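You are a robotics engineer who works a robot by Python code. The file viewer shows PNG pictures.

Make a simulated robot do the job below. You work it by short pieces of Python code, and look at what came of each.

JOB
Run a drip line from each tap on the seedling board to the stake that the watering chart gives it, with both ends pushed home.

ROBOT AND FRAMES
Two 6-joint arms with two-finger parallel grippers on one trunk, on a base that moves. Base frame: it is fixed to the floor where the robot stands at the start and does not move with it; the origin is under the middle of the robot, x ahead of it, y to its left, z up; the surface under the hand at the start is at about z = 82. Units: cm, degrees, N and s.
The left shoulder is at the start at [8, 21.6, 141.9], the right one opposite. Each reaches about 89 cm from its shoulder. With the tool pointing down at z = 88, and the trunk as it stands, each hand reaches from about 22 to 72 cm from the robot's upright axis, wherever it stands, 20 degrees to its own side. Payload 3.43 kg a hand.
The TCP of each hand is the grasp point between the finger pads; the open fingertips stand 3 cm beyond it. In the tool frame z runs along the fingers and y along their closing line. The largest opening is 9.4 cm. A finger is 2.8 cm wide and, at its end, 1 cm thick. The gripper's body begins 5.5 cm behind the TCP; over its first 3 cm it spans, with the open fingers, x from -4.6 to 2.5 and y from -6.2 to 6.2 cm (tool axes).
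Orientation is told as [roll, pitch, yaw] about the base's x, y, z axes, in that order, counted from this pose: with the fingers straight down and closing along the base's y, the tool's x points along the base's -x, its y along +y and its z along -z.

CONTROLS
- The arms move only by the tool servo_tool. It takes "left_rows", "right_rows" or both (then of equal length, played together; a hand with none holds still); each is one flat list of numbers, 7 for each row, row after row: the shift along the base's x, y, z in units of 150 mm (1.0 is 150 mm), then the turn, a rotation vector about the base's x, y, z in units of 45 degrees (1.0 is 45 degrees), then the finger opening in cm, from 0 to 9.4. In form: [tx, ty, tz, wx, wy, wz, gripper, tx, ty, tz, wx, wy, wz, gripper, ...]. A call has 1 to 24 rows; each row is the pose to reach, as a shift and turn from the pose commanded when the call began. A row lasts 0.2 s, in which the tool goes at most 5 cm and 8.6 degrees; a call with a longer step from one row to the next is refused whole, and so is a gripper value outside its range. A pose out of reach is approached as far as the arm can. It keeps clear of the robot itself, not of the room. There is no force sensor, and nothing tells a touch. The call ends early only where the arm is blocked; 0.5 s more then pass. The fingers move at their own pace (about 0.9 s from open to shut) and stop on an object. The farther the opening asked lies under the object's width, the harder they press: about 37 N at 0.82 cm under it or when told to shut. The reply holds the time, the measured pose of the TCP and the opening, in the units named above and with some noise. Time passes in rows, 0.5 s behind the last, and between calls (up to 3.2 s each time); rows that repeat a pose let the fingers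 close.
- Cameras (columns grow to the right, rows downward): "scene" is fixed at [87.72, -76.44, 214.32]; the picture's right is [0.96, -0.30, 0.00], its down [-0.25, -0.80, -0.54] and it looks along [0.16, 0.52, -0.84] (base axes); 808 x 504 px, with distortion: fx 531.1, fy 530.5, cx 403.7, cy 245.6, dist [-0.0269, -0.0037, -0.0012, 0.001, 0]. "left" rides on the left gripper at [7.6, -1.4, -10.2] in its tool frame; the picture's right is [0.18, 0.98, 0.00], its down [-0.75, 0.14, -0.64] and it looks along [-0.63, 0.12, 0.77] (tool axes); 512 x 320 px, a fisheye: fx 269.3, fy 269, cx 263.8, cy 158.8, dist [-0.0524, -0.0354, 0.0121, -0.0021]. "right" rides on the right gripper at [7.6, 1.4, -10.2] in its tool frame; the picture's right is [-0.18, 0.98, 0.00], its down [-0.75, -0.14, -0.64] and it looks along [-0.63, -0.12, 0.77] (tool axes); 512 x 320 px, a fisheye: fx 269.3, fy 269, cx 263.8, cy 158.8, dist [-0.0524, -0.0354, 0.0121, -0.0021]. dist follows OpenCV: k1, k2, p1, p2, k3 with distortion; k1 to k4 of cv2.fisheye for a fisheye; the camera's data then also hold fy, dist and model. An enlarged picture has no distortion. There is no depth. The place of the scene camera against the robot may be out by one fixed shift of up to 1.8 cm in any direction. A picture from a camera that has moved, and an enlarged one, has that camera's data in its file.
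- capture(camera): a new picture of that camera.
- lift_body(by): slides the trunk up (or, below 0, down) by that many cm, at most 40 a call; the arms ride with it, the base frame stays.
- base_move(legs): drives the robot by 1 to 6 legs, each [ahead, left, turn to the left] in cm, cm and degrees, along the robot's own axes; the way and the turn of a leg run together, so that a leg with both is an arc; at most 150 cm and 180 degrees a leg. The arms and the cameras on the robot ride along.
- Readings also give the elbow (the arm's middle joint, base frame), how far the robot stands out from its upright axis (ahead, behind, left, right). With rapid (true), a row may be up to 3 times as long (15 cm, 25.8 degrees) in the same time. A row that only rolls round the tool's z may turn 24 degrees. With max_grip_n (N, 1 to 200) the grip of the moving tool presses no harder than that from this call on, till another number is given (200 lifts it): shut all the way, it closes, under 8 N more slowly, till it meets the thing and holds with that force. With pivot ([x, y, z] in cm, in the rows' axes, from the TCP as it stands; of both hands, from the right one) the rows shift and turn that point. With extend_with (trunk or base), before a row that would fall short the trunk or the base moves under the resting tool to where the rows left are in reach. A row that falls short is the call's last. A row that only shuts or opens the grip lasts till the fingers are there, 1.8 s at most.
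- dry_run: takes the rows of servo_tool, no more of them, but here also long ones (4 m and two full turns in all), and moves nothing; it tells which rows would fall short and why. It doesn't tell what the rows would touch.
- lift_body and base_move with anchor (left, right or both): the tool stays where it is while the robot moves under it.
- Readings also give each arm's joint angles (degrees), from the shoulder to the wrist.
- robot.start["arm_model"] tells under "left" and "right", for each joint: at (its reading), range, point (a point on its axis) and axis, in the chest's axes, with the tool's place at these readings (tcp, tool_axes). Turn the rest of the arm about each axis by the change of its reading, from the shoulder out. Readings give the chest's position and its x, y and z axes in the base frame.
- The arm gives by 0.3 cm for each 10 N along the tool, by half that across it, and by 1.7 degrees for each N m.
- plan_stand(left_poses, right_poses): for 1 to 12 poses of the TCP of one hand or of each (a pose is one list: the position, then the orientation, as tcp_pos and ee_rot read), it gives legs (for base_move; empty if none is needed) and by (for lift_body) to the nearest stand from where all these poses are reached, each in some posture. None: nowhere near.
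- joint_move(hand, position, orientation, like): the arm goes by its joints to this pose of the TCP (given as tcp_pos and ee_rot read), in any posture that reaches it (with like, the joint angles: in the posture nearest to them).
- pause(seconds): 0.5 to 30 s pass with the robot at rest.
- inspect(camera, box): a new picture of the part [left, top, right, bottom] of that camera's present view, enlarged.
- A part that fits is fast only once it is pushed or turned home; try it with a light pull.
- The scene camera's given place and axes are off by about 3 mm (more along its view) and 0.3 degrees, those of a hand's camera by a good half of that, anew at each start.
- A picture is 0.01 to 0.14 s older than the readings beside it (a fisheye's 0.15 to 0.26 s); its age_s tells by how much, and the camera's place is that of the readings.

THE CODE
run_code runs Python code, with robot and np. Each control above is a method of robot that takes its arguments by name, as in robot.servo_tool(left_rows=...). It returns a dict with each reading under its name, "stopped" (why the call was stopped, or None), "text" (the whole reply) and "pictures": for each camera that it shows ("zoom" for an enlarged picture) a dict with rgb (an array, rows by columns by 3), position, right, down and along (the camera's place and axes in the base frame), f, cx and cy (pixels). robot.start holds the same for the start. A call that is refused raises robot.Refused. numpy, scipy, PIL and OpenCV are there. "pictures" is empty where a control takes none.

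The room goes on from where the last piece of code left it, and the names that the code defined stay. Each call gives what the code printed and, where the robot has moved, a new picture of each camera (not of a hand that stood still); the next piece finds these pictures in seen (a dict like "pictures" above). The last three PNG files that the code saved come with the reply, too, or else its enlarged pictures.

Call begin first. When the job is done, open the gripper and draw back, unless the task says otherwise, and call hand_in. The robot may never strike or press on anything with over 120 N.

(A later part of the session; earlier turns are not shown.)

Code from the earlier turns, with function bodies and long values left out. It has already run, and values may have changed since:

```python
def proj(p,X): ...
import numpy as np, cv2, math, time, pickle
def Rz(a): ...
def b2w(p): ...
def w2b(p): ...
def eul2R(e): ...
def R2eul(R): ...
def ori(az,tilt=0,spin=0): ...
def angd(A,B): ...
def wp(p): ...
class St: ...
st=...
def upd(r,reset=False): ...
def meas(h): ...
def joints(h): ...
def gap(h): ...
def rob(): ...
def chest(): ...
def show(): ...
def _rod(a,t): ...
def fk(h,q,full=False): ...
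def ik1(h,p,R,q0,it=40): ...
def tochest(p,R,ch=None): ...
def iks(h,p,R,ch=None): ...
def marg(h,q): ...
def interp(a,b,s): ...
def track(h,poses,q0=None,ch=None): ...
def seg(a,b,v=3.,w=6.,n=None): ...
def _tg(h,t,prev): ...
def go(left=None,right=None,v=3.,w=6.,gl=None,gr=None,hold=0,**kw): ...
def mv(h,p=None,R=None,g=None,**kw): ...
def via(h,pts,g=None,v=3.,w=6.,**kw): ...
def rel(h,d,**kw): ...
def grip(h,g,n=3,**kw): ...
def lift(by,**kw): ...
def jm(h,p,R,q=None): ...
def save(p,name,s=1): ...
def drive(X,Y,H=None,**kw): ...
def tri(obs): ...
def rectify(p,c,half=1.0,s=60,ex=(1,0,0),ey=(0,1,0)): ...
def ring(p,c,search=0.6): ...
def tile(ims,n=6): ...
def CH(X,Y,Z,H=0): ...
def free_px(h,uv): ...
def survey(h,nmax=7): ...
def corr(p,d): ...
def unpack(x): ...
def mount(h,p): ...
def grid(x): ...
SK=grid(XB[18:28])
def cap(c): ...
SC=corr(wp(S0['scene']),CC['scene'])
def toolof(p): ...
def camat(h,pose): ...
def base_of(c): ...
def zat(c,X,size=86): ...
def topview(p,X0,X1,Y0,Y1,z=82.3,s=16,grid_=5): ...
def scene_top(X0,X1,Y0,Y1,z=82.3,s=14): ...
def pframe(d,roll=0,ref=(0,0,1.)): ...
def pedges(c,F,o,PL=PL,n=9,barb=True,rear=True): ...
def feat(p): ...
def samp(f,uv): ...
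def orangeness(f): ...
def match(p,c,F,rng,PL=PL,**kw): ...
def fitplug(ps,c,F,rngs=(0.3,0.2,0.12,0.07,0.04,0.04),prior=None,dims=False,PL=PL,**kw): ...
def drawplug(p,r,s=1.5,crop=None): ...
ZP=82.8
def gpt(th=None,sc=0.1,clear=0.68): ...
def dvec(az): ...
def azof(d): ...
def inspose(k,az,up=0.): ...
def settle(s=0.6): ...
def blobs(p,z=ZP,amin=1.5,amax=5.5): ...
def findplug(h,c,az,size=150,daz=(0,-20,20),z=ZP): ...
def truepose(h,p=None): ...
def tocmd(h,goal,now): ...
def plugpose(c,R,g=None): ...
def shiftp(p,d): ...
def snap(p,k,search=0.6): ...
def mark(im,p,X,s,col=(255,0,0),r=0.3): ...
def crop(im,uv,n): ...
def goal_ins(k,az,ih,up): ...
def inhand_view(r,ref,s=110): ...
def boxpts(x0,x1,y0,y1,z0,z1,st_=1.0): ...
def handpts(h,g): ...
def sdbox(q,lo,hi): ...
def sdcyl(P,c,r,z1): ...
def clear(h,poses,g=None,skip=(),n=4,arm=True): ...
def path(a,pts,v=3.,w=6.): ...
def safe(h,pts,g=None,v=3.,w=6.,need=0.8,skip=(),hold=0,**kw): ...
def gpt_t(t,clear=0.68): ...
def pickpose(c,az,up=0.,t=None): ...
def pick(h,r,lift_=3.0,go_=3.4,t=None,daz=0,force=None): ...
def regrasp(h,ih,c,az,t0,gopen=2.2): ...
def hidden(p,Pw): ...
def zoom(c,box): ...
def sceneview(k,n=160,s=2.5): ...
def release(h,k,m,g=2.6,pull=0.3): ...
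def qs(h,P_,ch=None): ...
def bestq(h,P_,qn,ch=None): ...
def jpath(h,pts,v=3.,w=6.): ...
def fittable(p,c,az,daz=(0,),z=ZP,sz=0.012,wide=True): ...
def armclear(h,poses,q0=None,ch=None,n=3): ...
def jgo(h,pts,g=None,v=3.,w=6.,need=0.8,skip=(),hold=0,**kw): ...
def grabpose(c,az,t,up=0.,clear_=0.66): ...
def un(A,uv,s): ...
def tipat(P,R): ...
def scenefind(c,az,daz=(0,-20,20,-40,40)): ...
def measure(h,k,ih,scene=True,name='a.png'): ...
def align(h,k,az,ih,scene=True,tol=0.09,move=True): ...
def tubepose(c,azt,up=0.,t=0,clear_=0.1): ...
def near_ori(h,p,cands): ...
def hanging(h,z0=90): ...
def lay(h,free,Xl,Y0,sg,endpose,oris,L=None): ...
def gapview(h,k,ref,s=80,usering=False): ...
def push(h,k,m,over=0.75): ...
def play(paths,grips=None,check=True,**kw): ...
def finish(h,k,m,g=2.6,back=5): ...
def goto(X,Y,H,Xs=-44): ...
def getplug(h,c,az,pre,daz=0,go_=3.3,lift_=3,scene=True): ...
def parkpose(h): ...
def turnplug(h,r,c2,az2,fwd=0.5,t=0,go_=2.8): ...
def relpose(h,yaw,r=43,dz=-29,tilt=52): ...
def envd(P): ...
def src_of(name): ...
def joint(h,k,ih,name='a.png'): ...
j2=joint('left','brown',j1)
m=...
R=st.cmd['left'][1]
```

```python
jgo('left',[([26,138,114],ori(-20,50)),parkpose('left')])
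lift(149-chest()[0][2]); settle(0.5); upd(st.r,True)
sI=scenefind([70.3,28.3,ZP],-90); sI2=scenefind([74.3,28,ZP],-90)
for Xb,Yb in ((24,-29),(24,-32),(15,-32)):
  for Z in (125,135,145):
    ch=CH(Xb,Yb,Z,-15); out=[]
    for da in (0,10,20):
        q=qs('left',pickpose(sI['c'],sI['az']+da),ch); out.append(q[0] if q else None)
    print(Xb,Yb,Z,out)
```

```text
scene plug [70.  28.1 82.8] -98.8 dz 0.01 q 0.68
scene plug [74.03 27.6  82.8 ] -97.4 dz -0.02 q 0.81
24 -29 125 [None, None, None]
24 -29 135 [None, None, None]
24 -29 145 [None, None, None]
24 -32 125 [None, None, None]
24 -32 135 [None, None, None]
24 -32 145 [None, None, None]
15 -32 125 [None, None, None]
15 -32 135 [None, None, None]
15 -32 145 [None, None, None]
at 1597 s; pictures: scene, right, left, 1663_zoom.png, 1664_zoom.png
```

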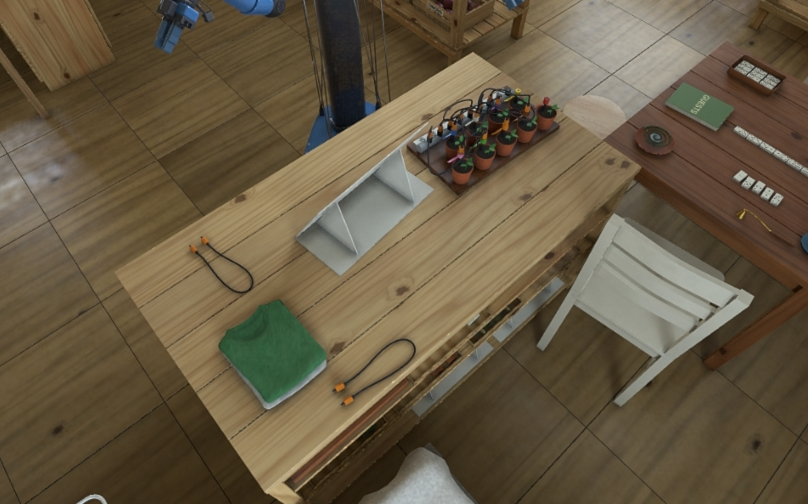

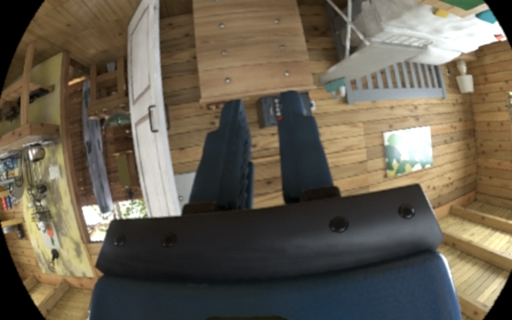

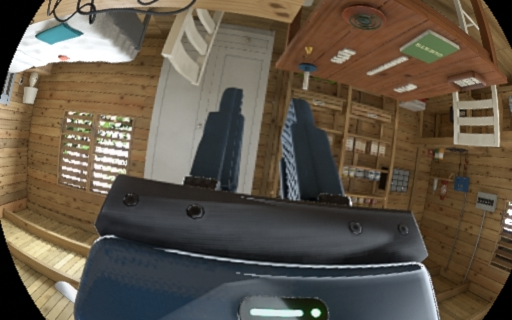

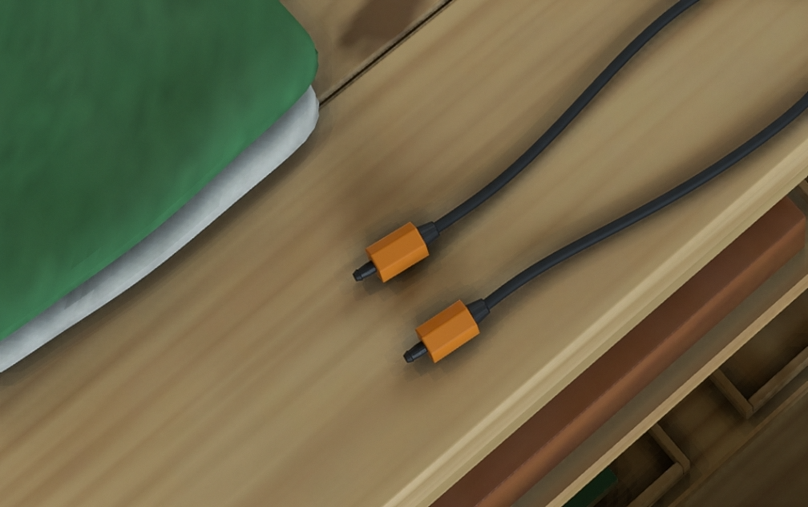

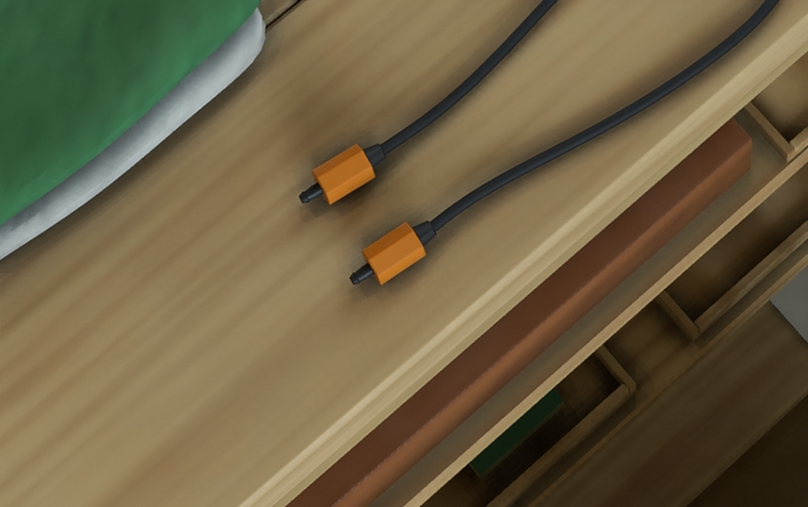

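```python
drive(-44,rob()[1]); drive(rob()[0],rob()[1],-15); drive(-44,10); settle(1); upd(st.r,True)
jgo('right',[relpose('right',-25,52,-20,62),relpose('right',-25,57,0,85),relpose('right',-25,52,32,115)])
drive(-44,-33.5); drive(rob()[0],rob()[1],-15); settle(1); upd(st.r,True); print(rob())
jgo('left',[relpose('left',40,46),relpose('left',62,46)],g=3.2)
drive(-12,-33.5); print(rob()); drive(8,-33,-15); print(rob()); drive(20,-32.3); settle(1); upd(st.r,True); show()
c0,C0=chest()
for Z in (134,140):
  ch=(c0+[0,0,Z-c0[2]],C0)
  for t in (10,20):
    P_=grabpose(sI['c'],78,t); q=qs('left',P_,ch)
    print(Z,t,q,[x[:3] for x in armclear('left',[P_],ch=ch)][:2] if q else '',[x[:3] for x in clear('left',[P_],g=3.2) if x[:2]!=('finger','table')][:2])
```

```text
[-43.3  -31.95 -15.2 ]
[-11.79 -33.04 -15.5 ]
[  8.05 -33.24 -15.5 ]
t 1630.9 robot [ 20.7  -32.61 -15.7 ] chest [ 20.07 -32.38 148.79] stopped None
  left [ 65.19  19.58 119.94] z [ 0.55  0.57 -0.61] x [-0.43 -0.44 -0.79] gap 3.19 q [ 62.3   1.7   0.  133.4   0.7 -83.   -0.5] err [0. 0. 0.] 0.0
  right [ 61.26 -89.39 180.77] z [ 0.68 -0.6   0.42] x [ 0.32 -0.27 -0.91] gap 1.95 q [ 25.4  70.5   0.  119.7   0.1 -75.3   0.2] err [0. 0. 0.] 0.0
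134 10 [[63, 28, 72, -5, -91, 31]] [('fore1', 'shirt', 9.4), ('fore2', 'shirt', 10.1)] [('finger', 'shirt', 2.4), ('body', 'shirt', 3.34)]
134 20 [[60, 22, 79, -11, -85, 33]] [('fore1', 'shirt', 8.47), ('fore2', 'shirt', 9.17)] [('finger', 'shirt', 2.29), ('body', 'shirt', 2.75)]
140 10 [[63, 29, 60, -5, -80, 32]] [('fore1', 'shirt', 13.57), ('fore2', 'shirt', 13.89)] [('finger', 'shirt', 2.4), ('body', 'shirt', 3.34)]
140 20 [[60, 22, 68, -11, -74, 35]] [('fore1', 'shirt', 12.44), ('fore2', 'shirt', 12.69)] [('finger', 'shirt', 2.29), ('body', 'shirt', 2.75)]
at 1631 s; pictures: scene, right, left
```

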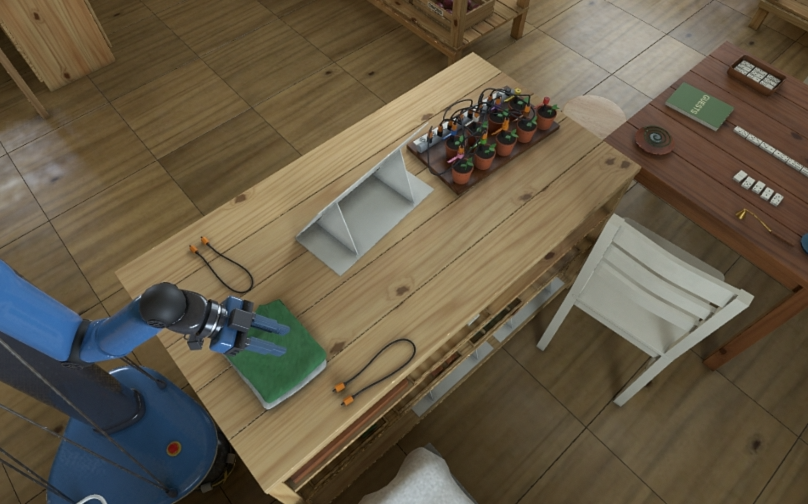

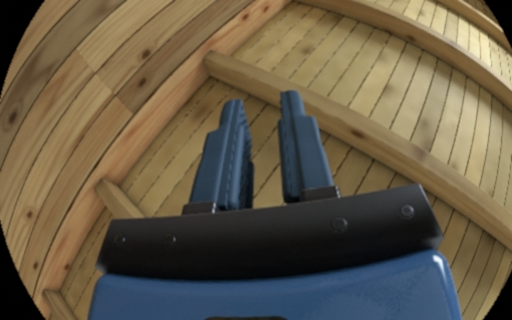

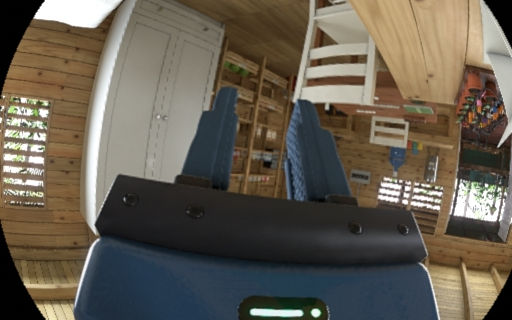

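```python
lift(140-chest()[0][2]); settle(); upd(st.r,True)
tI=15
jgo('left',[([69,25,100],ori(70,25)),grabpose(sI['c'],80,tI,3.5)],g=3.0,hold=2); settle(0.7)
r=findplug('left',np.array(sI['c'],float),sI['az'],daz=(0,)); cI=r['c'].copy(); cI[2]=ZP
save(drawplug(r['p'],r,1),'a.png')
assert r['q']>0.35 and np.linalg.norm(cI-sI['c'])<1.0
g_=tocmd('left',grabpose(cI,r['az']+180,tI,0.08),truepose('left',r['p']))
mv('left',g_[0],g_[1],v=1.2,hold=2); grip('left',0,n=1); settle(0.5)
rel('left',[-0.5,0.5,5],v=1.5); settle(); show()
```

```text
plug [69.94 28.1  82.81] az -98.2 dz 0.07 q 0.64
t 1641.5 robot [ 20.7  -32.61 -15.7 ] chest [ 20.26 -32.25 139.93] stopped None
  left [69.55 28.31 90.32] z [ 0.04  0.26 -0.96] x [-0.14 -0.95 -0.27] gap 0.02 q [ 61.7  25.3   0.   73.6  -8.9 -86.4  35.3] err [0.01 0.03 0.03] 0.3
  right [ 61.28 -89.33 171.91] z [ 0.68 -0.6   0.42] x [ 0.32 -0.27 -0.91] gap 1.95 q [ 25.4  70.4   0.  119.8   0.1 -75.3   0.2] err [-0.06  0.02 -0.08] 0.0
at 1641 s; pictures: scene, right, left, a.png
```

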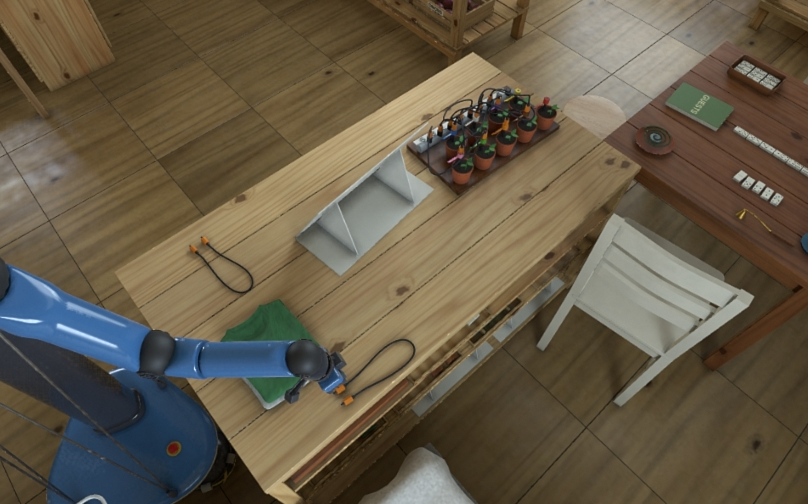

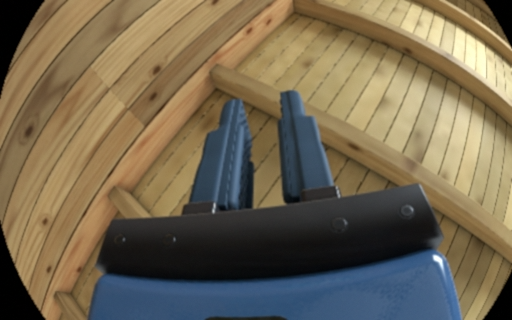

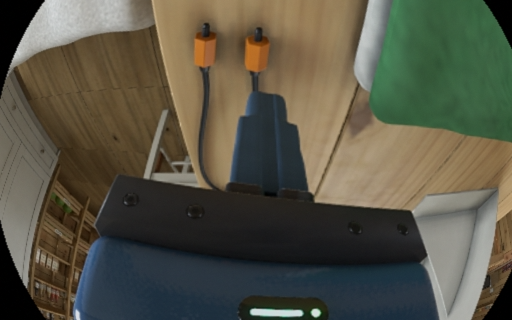

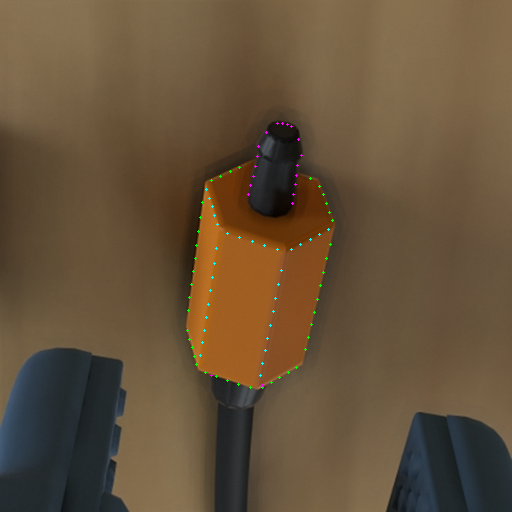

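```python
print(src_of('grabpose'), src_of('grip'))
jgo('left',[grabpose(cI,81,tI,3.0)],g=3.0,hold=2); settle(0.8)
r=findplug('left',cI,-98,daz=(0,)); cI=r['c'].copy(); cI[2]=ZP
g_=tocmd('left',grabpose(cI,r['az']+180,tI,0.0),truepose('left',r['p']))
mv('left',g_[0],g_[1],v=1.0,hold=2); settle(0.5)
p=zat('left',cI,86); r2=fittable(p,cI,r['az'],wide=True); tp,tR=toolof(p); print('in tool',tR.T@(r2['c']-tp),meas('left')[0],tp,gap('left'))
save(drawplug(p,r2,1),'a.png'); save(zat('scene',cI,84),'b.png')
```

```text
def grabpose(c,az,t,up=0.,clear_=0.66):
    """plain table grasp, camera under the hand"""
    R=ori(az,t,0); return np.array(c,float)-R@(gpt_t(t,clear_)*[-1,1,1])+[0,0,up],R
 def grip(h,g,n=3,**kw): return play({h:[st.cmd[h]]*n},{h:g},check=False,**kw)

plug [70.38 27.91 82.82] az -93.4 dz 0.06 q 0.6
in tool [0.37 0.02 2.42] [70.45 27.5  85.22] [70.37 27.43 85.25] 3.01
at 1645 s; pictures: scene, left, a.png, b.png
```

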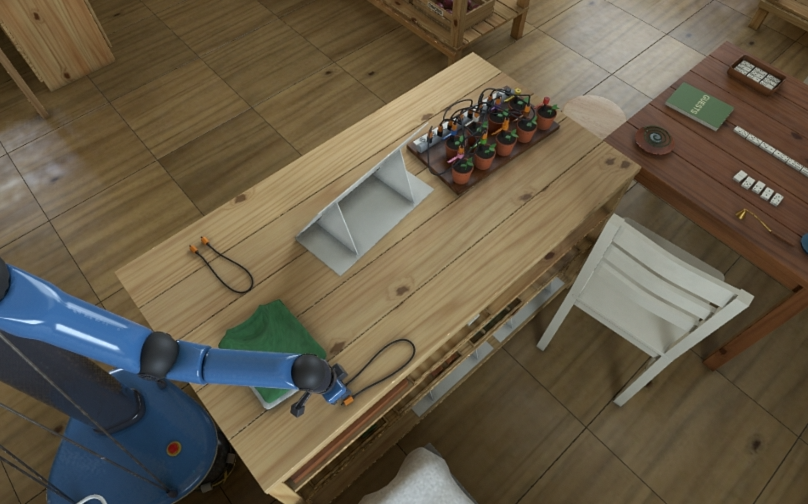

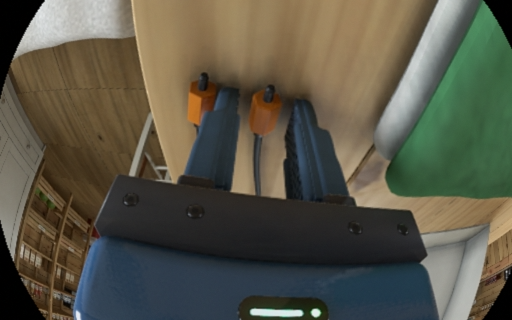

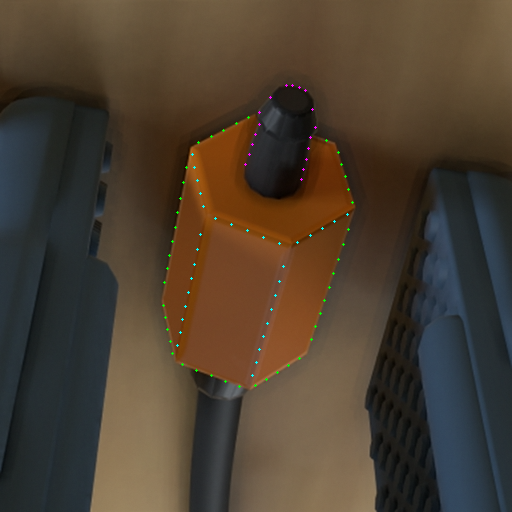

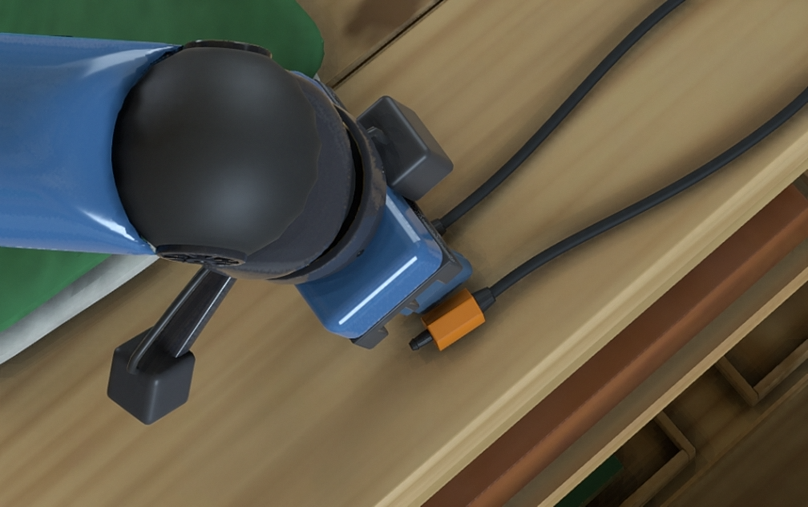

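```python
grip('left',0,n=1); settle(0.6); print(gap('left'))
if gap('left')>1.1:
    rel('left',[0,0,1.5],v=0.7); settle(0.6); print(gap('left'))
    rel('left',[-0.5,0.5,3.5],v=1.0); settle(0.6); print(gap('left'))
tp,tR=meas('left'); save(zat('left',tp+tR@[0.3,0,2.4],86),'a.png')
```

```text
1.39
1.39
1.39
at 1649 s; pictures: scene, left, a.png
```

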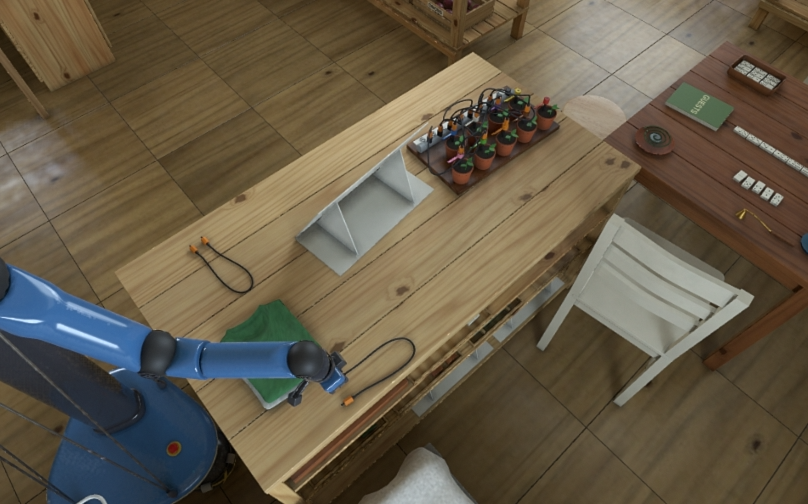

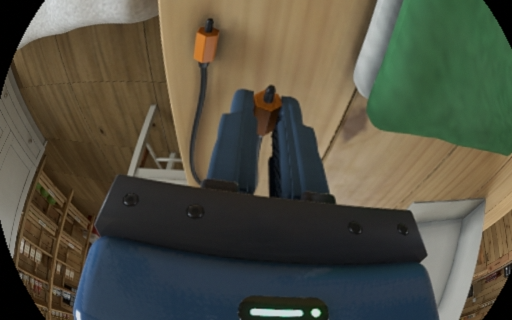

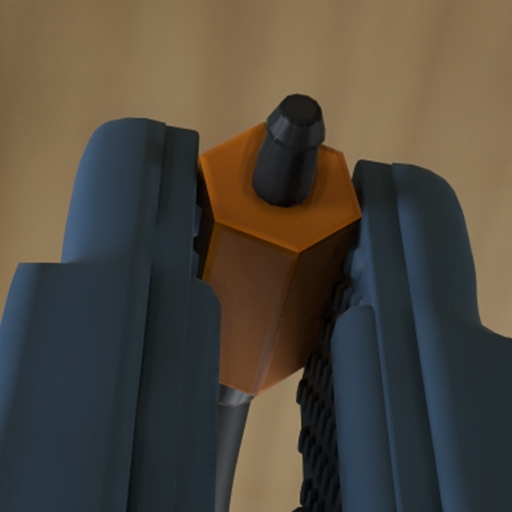

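```python
jgo('left',[(np.array([64,36,101.]),ori(70,30,0))],v=2)
lift(149-chest()[0][2]); settle(); upd(st.r,True)
jgo('left',[(np.array([62,38,124.]),ori(62,55,50)),(np.array([63,37,139.]),ori(58,75,125))],v=2); settle(1)
save(zoom('scene',[240,190,520,400]),'b.png')
jgo('left',[(relpose('left',60,54,-10,75)[0],ori(45,75,125))],v=2,w=6); settle(1.5)
drive(-5,-33); settle(1.5); upd(st.r,True); show()
```

```text
t 1670.1 robot [ -5.31 -33.13 -15.9 ] chest [ -5.41 -32.75 148.96] stopped None
  left [ 46.67  23.65 138.78] z [ 0.68  0.68 -0.26] x [-0.47  0.68  0.56] gap 1.38 q [  59.8   22.4    0.   132.4   -0.8  -79.7 -124.7] err [0. 0. 0.] 0.0
  right [ 35.85 -89.9  181.  ] z [ 0.68 -0.6   0.42] x [ 0.32 -0.27 -0.91] gap 1.95 q [ 25.4  70.5   0.  119.7   0.1 -75.3   0.2] err [0. 0. 0.] 0.0
at 1670 s; pictures: scene, right, left, b.png
```

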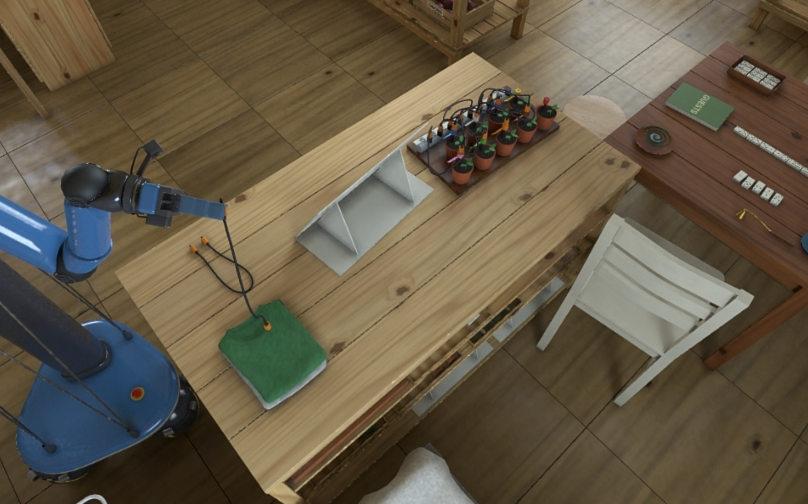

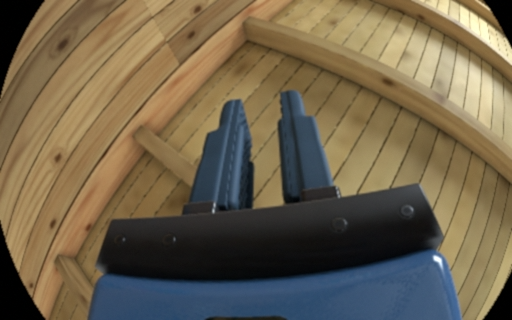

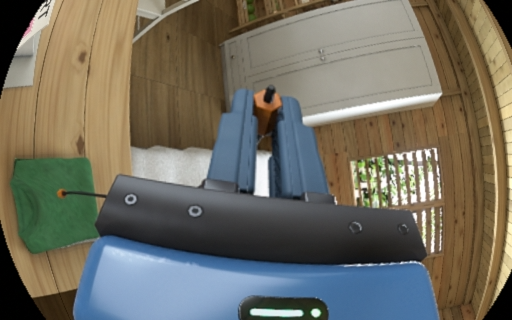

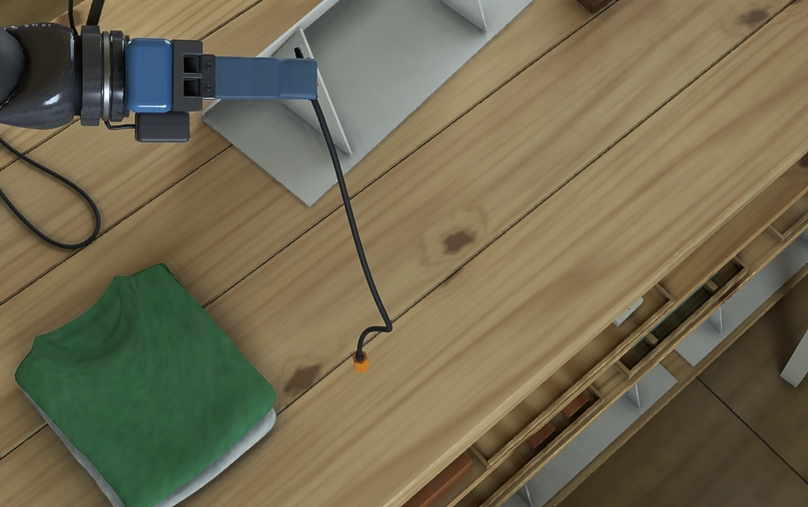

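```python
p=cap('left'); X,res_=tri([(p,(61,193)),(SC,(267,328))]); tp,tR=meas('left'); off=X-tp; print(X,res_,off); az_off=azof(tR[:,2])
assert X[2]>90
drive(-44,-33); settle(1); upd(st.r,True)
jgo('left',[(relpose('left',20,54,-9,75)[0],ori(5,75,125)),(relpose('left',-20,54,-9,75)[0],ori(-35,75,125))],v=2,w=5)
drive(-44,20); settle(1); upd(st.r,True)
tp,tR=meas('left'); fr=tp+Rz(azof(tR[:,2])-az_off)@off; print('free',fr); assert fr[0]<17
jgo('right',[relpose('right',-35,57,0,85),relpose('right',-55,48,-25,55)])
drive(-44,124); drive(rob()[0],rob()[1],-20); settle(1); upd(st.r,True)
lift(141-chest()[0][2]); settle(1.5); upd(st.r,True)
tp,tR=meas('left'); free=tp+Rz(azof(tR[:,2])-az_off)@off; p=cap('left'); print(rob(),tp,free,proj(SC,free),proj(p,free))
```

```text
[50.33 22.58 94.43] [0.13, 0.13] [  3.66  -1.07 -44.35]
free [12.81  3.46 95.67]
[-43.38 127.07 -20.2 ] [ 13.31 109.9  132.01] [ 12.54 106.17  87.66] [414.59 107.78] [ 60.78 194.54]
at 1709 s; pictures: scene, right, left
```

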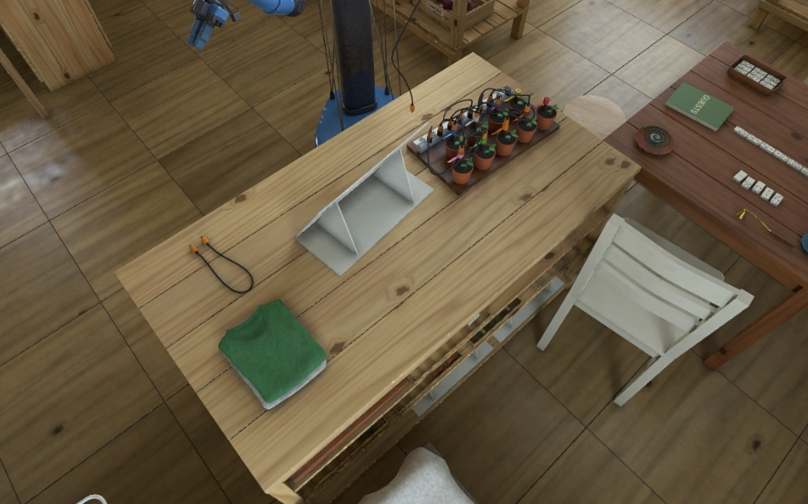

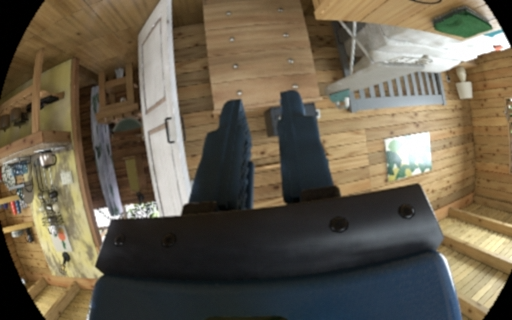

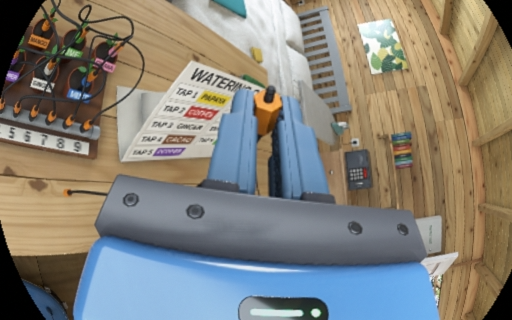

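```python
endp=grabpose([12,122,ZP],-85,15,3)
pts=lay('left',free,11,77,1,endp,[ori(-48,70,115),ori(-55,60,90),ori(-66,45,55),ori(-80,25,15)])
for P_ in pts: print(np.round(P_[0],1),qs('left',P_))
P=jpath('left',pts,1.8); print(clear('left',P),armclear('left',P),track('left',P)[0])
jgo('left',[(pts[0][0]+[0,0,1.5],pts[0][1])],v=1.8); settle(2)
jgo('left',pts[1:],v=1.8); settle(0.7)
save(scene_top(0,32,66,136,s=12),'a.png'); show()
```

```text
[ 11.8  80.7 130.6] [[-44, 48, 80, -28, -57, -103]]
[ 11.8  80.7 128.6] [[-44, 46, 79, -28, -55, -101]]
[ 11.8  90.8 125.3] [[-36, 33, 102, -8, -65, -109]]
[ 11.9 102.8 120. ] [[-22, 21, 118, 11, -80, -98]]
[ 11.9 114.8 110.2] [[-6, 13, 119, 27, -94, -84]]
[ 12.  120.9  96.6] [[-1, 11, 102, 21, -99, -67]]
[ 12.  122.4  88.4] [[-3, 12, 88, 13, -93, -60]]
[('finger', 'table', 3.14, 55), ('finger', 'board', 8.16, 55), ('body', 't4+', 9.79, 55), ('body', 't5+', 10.08, 55)] [('fore2', 't3+', 17.87, 55), ('fore2', 't4+', 18.17, 55), ('fore1', 'table', 18.29, 55)] True
t 1726.0 robot [-43.38 127.07 -20.2 ] chest [-42.87 127.13 140.97] stopped None
  left [ 11.98 122.36  88.52] z [ 0.02 -0.26 -0.97] x [-0.08  0.96 -0.26] gap 1.38 q [ -3.   12.    0.   88.1  13.2 -92.9 -60.5] err [0.01 0.   0.12] 0.31
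  right [-30.49  57.43 115.68] z [ 0.21 -0.79 -0.57] x [-0.15  0.55 -0.82] gap 1.95 q [ 54.9   7.    0.  132.8   0.1 -84.4  -0.2] err [-0.02  0.02  0.06] 0.0
at 1726 s; pictures: scene, left, a.png
```

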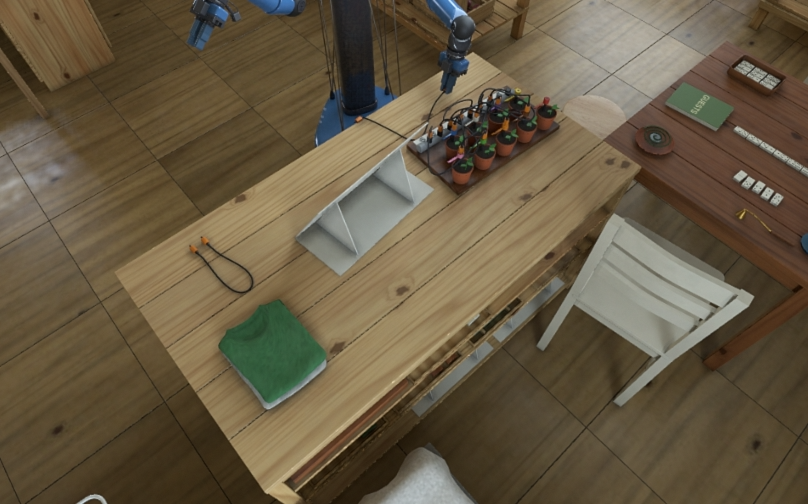

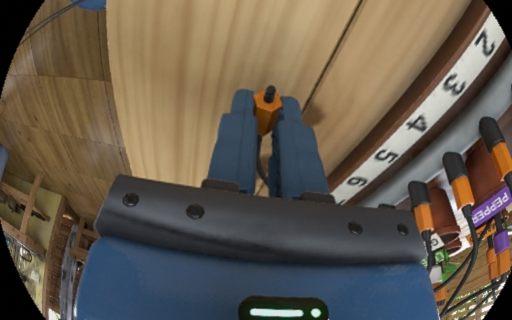

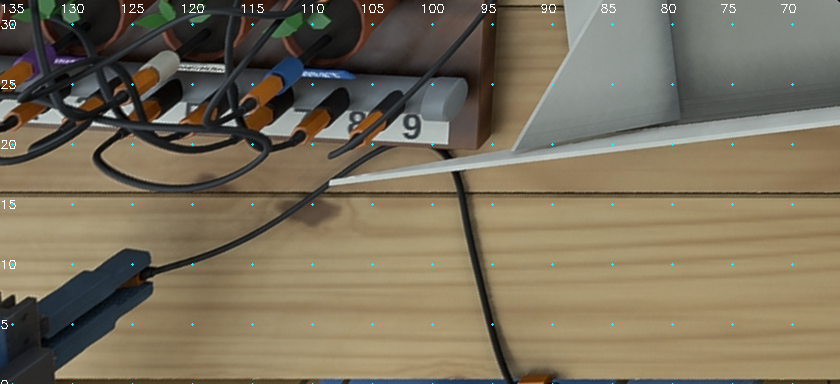

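```python
save(zat('scene',[3,93,82.8],84),'b.png')
jgo('left',[grabpose([13,128,ZP],-85,15,2.5),grabpose([13.5,135,ZP],-88,15,2.0)],v=1.2); settle(1)
save(scene_top(-4,32,80,146,s=12),'a.png')
```

```text
at 1730 s; pictures: scene, left, b.png, a.png
```

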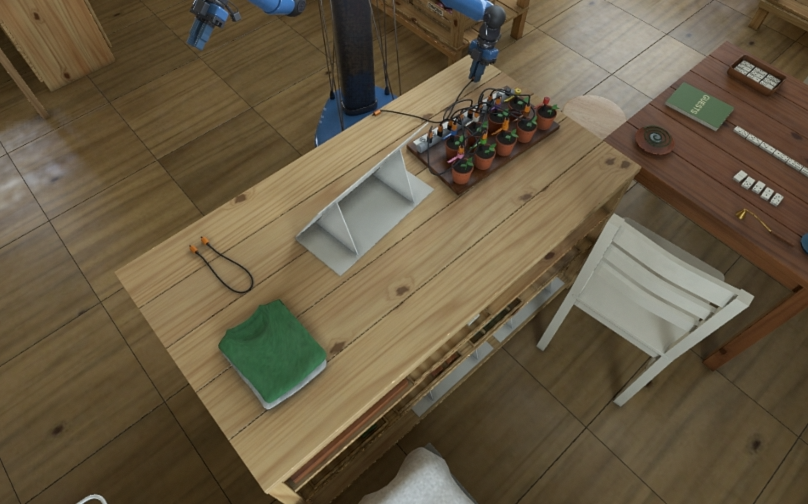

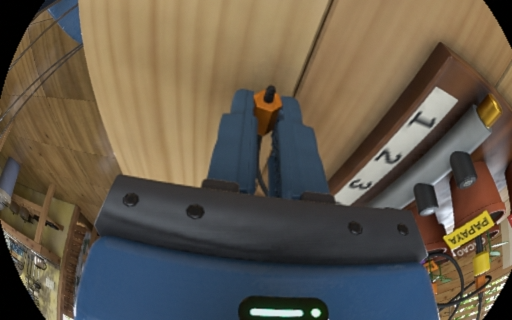

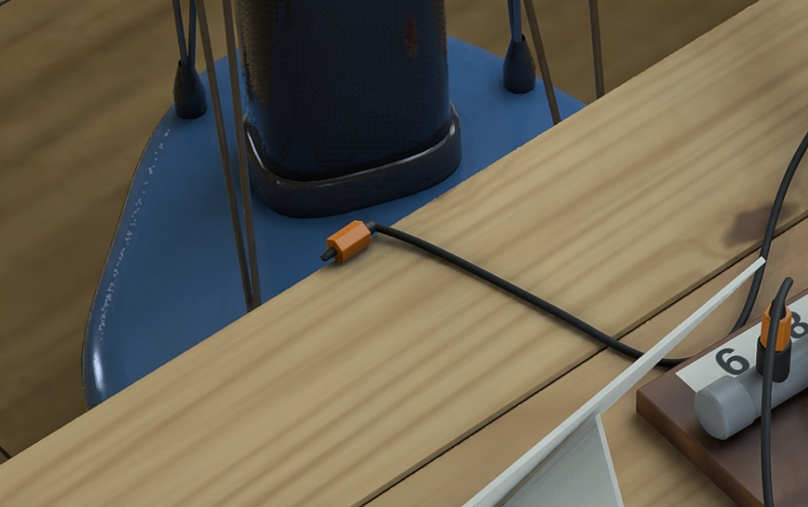

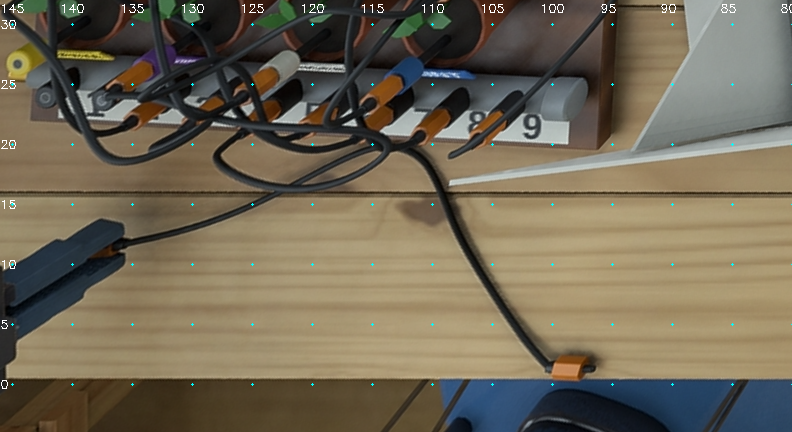

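```python
jgo('left',[grabpose([10,136.5,ZP],-75,15,1.5),grabpose([7,137,ZP],-62,15,1.0)],v=1.0,w=3); settle(1)
save(scene_top(-4,32,80,146,s=12),'a.png')
```

```text
at 1733 s; pictures: scene, left, a.png
```

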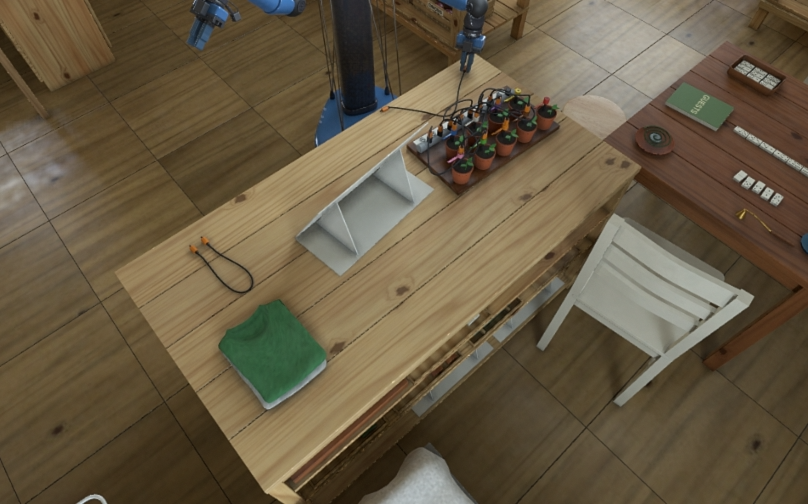

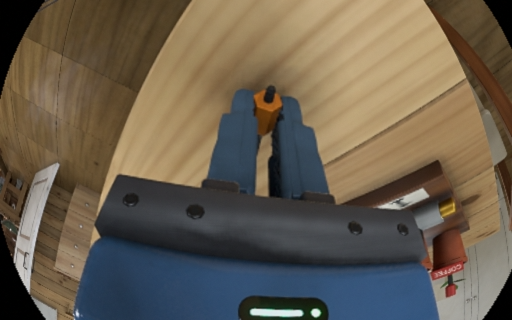

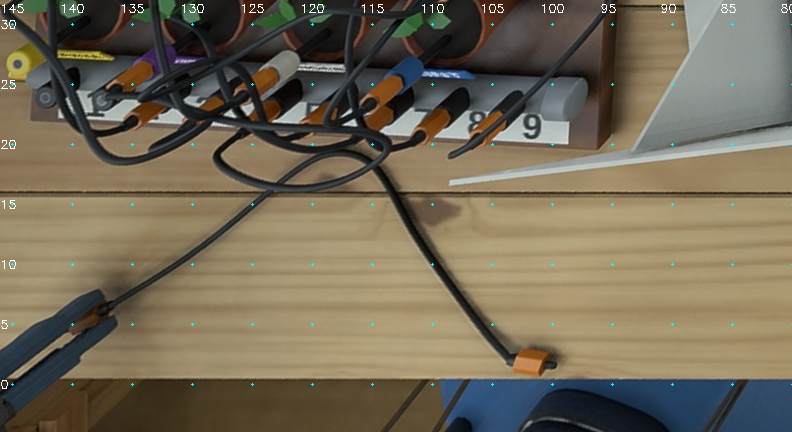

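```python
s=scenefind([1.9,101.8,ZP],-92); c=s['c']
print(qs('right',pickpose(c,s['az'],0,0)))
jgo('right',[parkpose('right'),([2,96,102],ori(-20,20,-40)),pickpose(c,s['az'],4,0)],g=2.8,hold=2); settle()
r=findplug('right',c,s['az'],daz=(0,)); r['c'][2]=ZP; save(drawplug(r['p'],r,1),'a.png'); show()
```

```text
scene plug [  2.27 101.43  82.8 ] -99.1 dz -0.01 q 0.73
[[-17, 15, 79, 0, -94, -84]]
plug [  2.26 101.5   82.79] az -99.2 dz 0.06 q 0.44
t 1741.4 robot [-43.38 127.07 -20.2 ] chest [-42.86 127.14 140.97] stopped None
  left [  6.81 137.31  86.31] z [ 0.12 -0.23 -0.97] x [-0.45  0.85 -0.26] gap 1.37 q [ 15.4  -4.9   0.  104.5  12.5 -91.5 -56. ] err [-0.03 -0.   -0.09] 0.22
  right [  2.25 101.61  89.14] z [ 0.    0.01 -1.  ] x [-0.16 -0.99 -0.01] gap 2.76 q [ -16.8   15.9    0.    85.3    0.3 -101.2  -84. ] err [-0.01  0.18  0.02] 0.36
at 1741 s; pictures: scene, right, a.png
```

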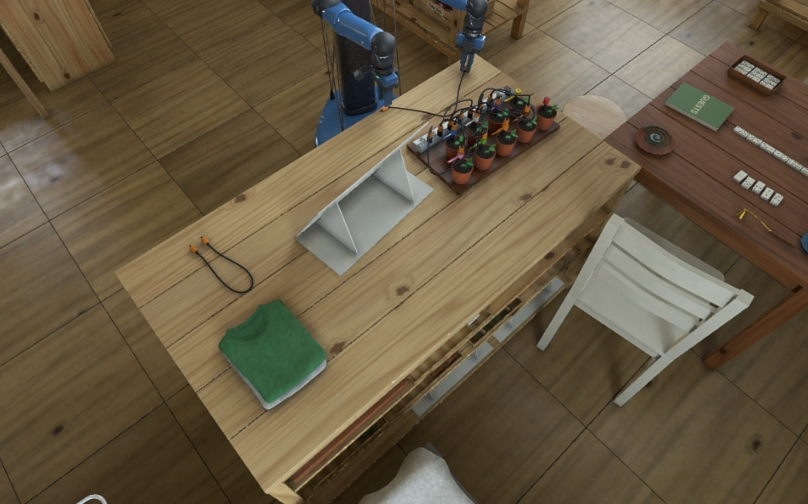

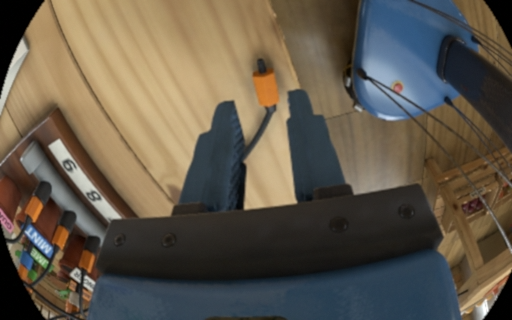

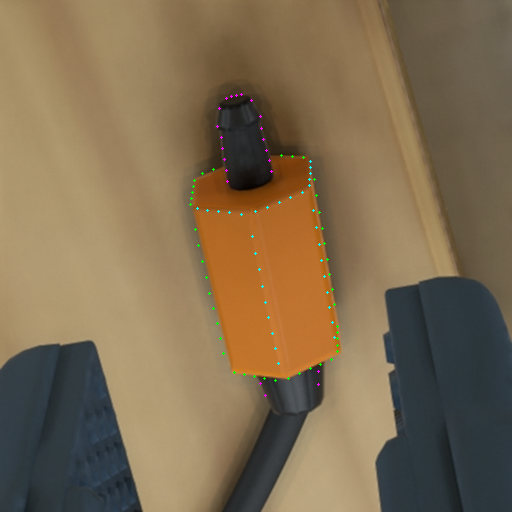

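```python
turnplug('right',r,[8.5,98.5],-92)
rel('right',[0,0,4]); settle(0.5)
save(scene_top(-4,32,80,146,s=12),'b.png')
g_=grabpose([7.5,136,ZP],-64,15,0.05); mv('left',g_[0],g_[1],v=0.8,hold=1); grip('left',2.8,n=1); settle(0.6); rel('left',[0,1,7],v=1.5)
jgo('left',[([14,148,106],ori(-10,45)),([16,162,112],ori(25,52))]); settle(0.7)
save(scene_top(-4,32,80,146,s=12),'a.png')
```

```text
gap 1.41
at 1760 s; pictures: scene, right, left, b.png, a.png
```

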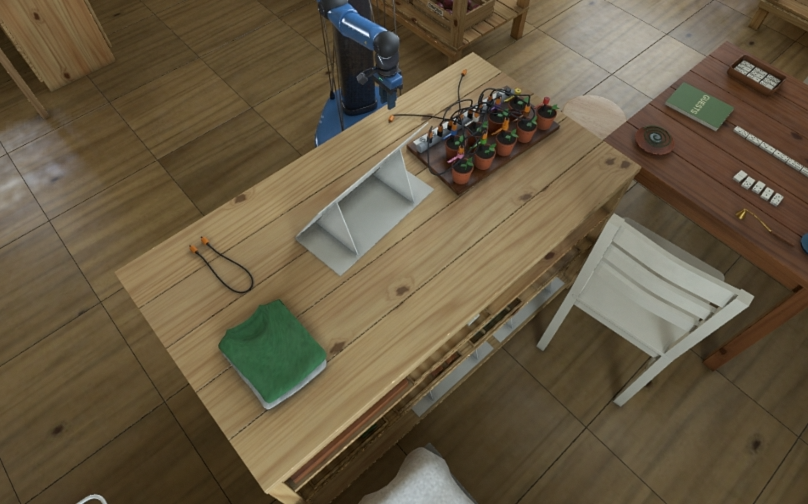

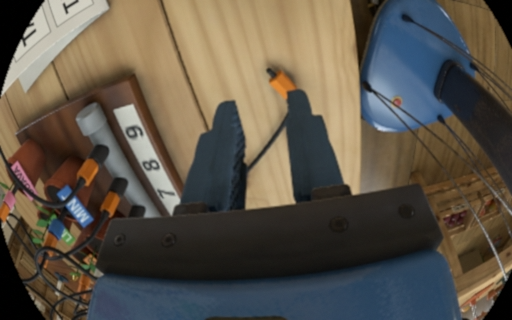

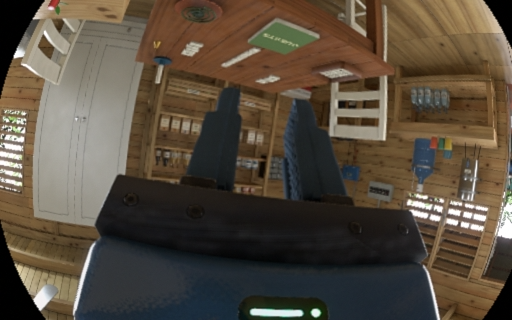

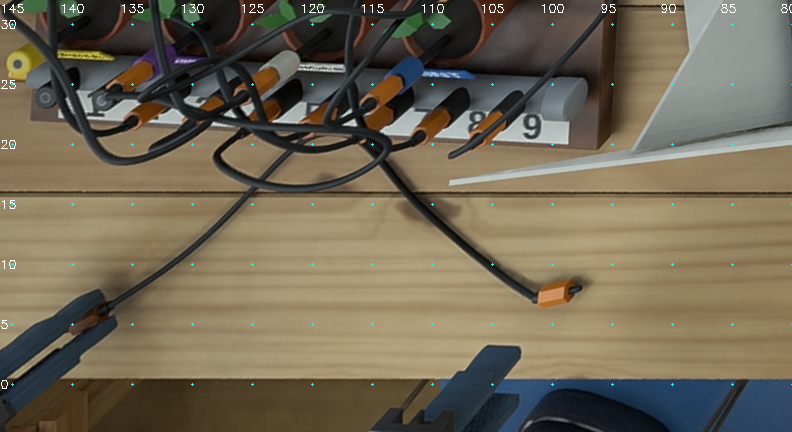

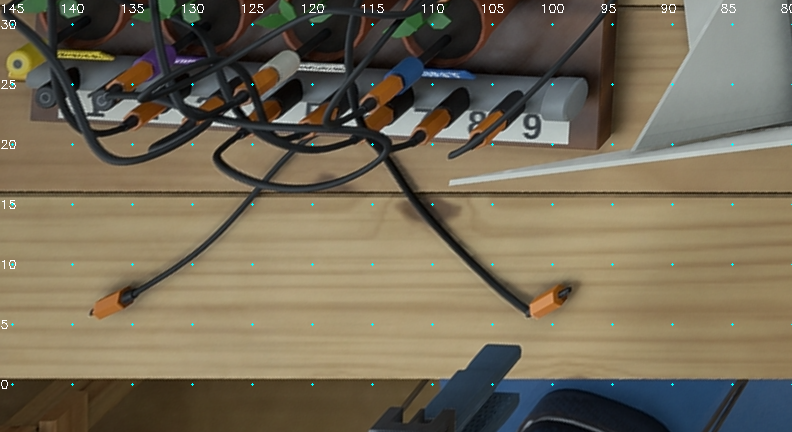

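```python
jgo('right',[([2,98,108],ori(-10,35,0))])
drive(-37,128); settle(1.5); upd(st.r,True)
lift(138-chest()[0][2]); settle(1); upd(st.r,True)
s=scenefind([7,136.5,ZP],118)
for da in (0,-8,-15): print(da,qs('right',pickpose(s['c'],s['az']+da)),clear('right',pickpose(s['c'],s['az']+da),3.3,n=3))
for a in (0,10,20,30): print(a,clear('right',inspose('t2',a),2.6,skip=[('finger','t2')],n=3),qs('right',inspose('t2',a)))
show()
```

```text
scene plug [  7.23 136.07  82.8 ] 113.5 dz 0.03 q 0.68
0 [[-38, 32, 47, 45, -86, 78]] [('finger', 'table', 0.12, 0), ('body', 'table', 4.08, 0), ('body', 'board', 8.32, 0)]
-8 [[-38, 27, 56, 45, -84, 86]] [('finger', 'table', 0.12, 0), ('body', 'table', 4.08, 0), ('body', 'board', 8.95, 0)]
-15 [[-38, 22, 63, 45, -80, 93]] [('finger', 'table', 0.12, 0), ('body', 'table', 4.08, 0), ('body', 'board', 9.61, 0)]
0 [('finger', 't3+', 1.26, 0), ('finger', 't3', 1.4, 0), ('finger', 't1', 1.5, 0)] [[-50, 33, 57, -26, -52, 39]]
10 [('finger', 't3+', 0.89, 0), ('finger', 't3', 1.19, 0), ('finger', 'pipe', 1.53, 0)] [[-47, 30, 61, -16, -48, 23]]
20 [('finger', 't3+', 0.44, 0), ('finger', 't3', 0.95, 0), ('finger', 'yellowpot', 1.31, 0)] [[-44, 29, 63, -3, -47, 5]]
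30 [('finger', 't3+', 0.09, 0), ('finger', 't3', 0.77, 0), ('finger', 'yellowpot', 1.0, 0)] [[-41, 29, 62, 9, -47, -13]]
t 1769.3 robot [-36.68 127.8  -20.4 ] chest [-36.58 128.13 138.08] stopped None
  left [ 22.55 162.88 109.14] z [ 0.71  0.33 -0.62] x [-0.56 -0.26 -0.79] gap 2.87 q [ 40.3   3.8   0.  130.8  -4.  -82.7   3.7] err [0. 0. 0.] 0.0
  right [  8.38  99.14 105.12] z [ 0.57 -0.1  -0.82] x [-0.8   0.14 -0.58] gap 2.63 q [-13.3   6.8   0.  127.1  -1.9 -98.8   2.3] err [0. 0. 0.] 0.0
at 1769 s; pictures: scene, right, left, 1787_zoom.png
```

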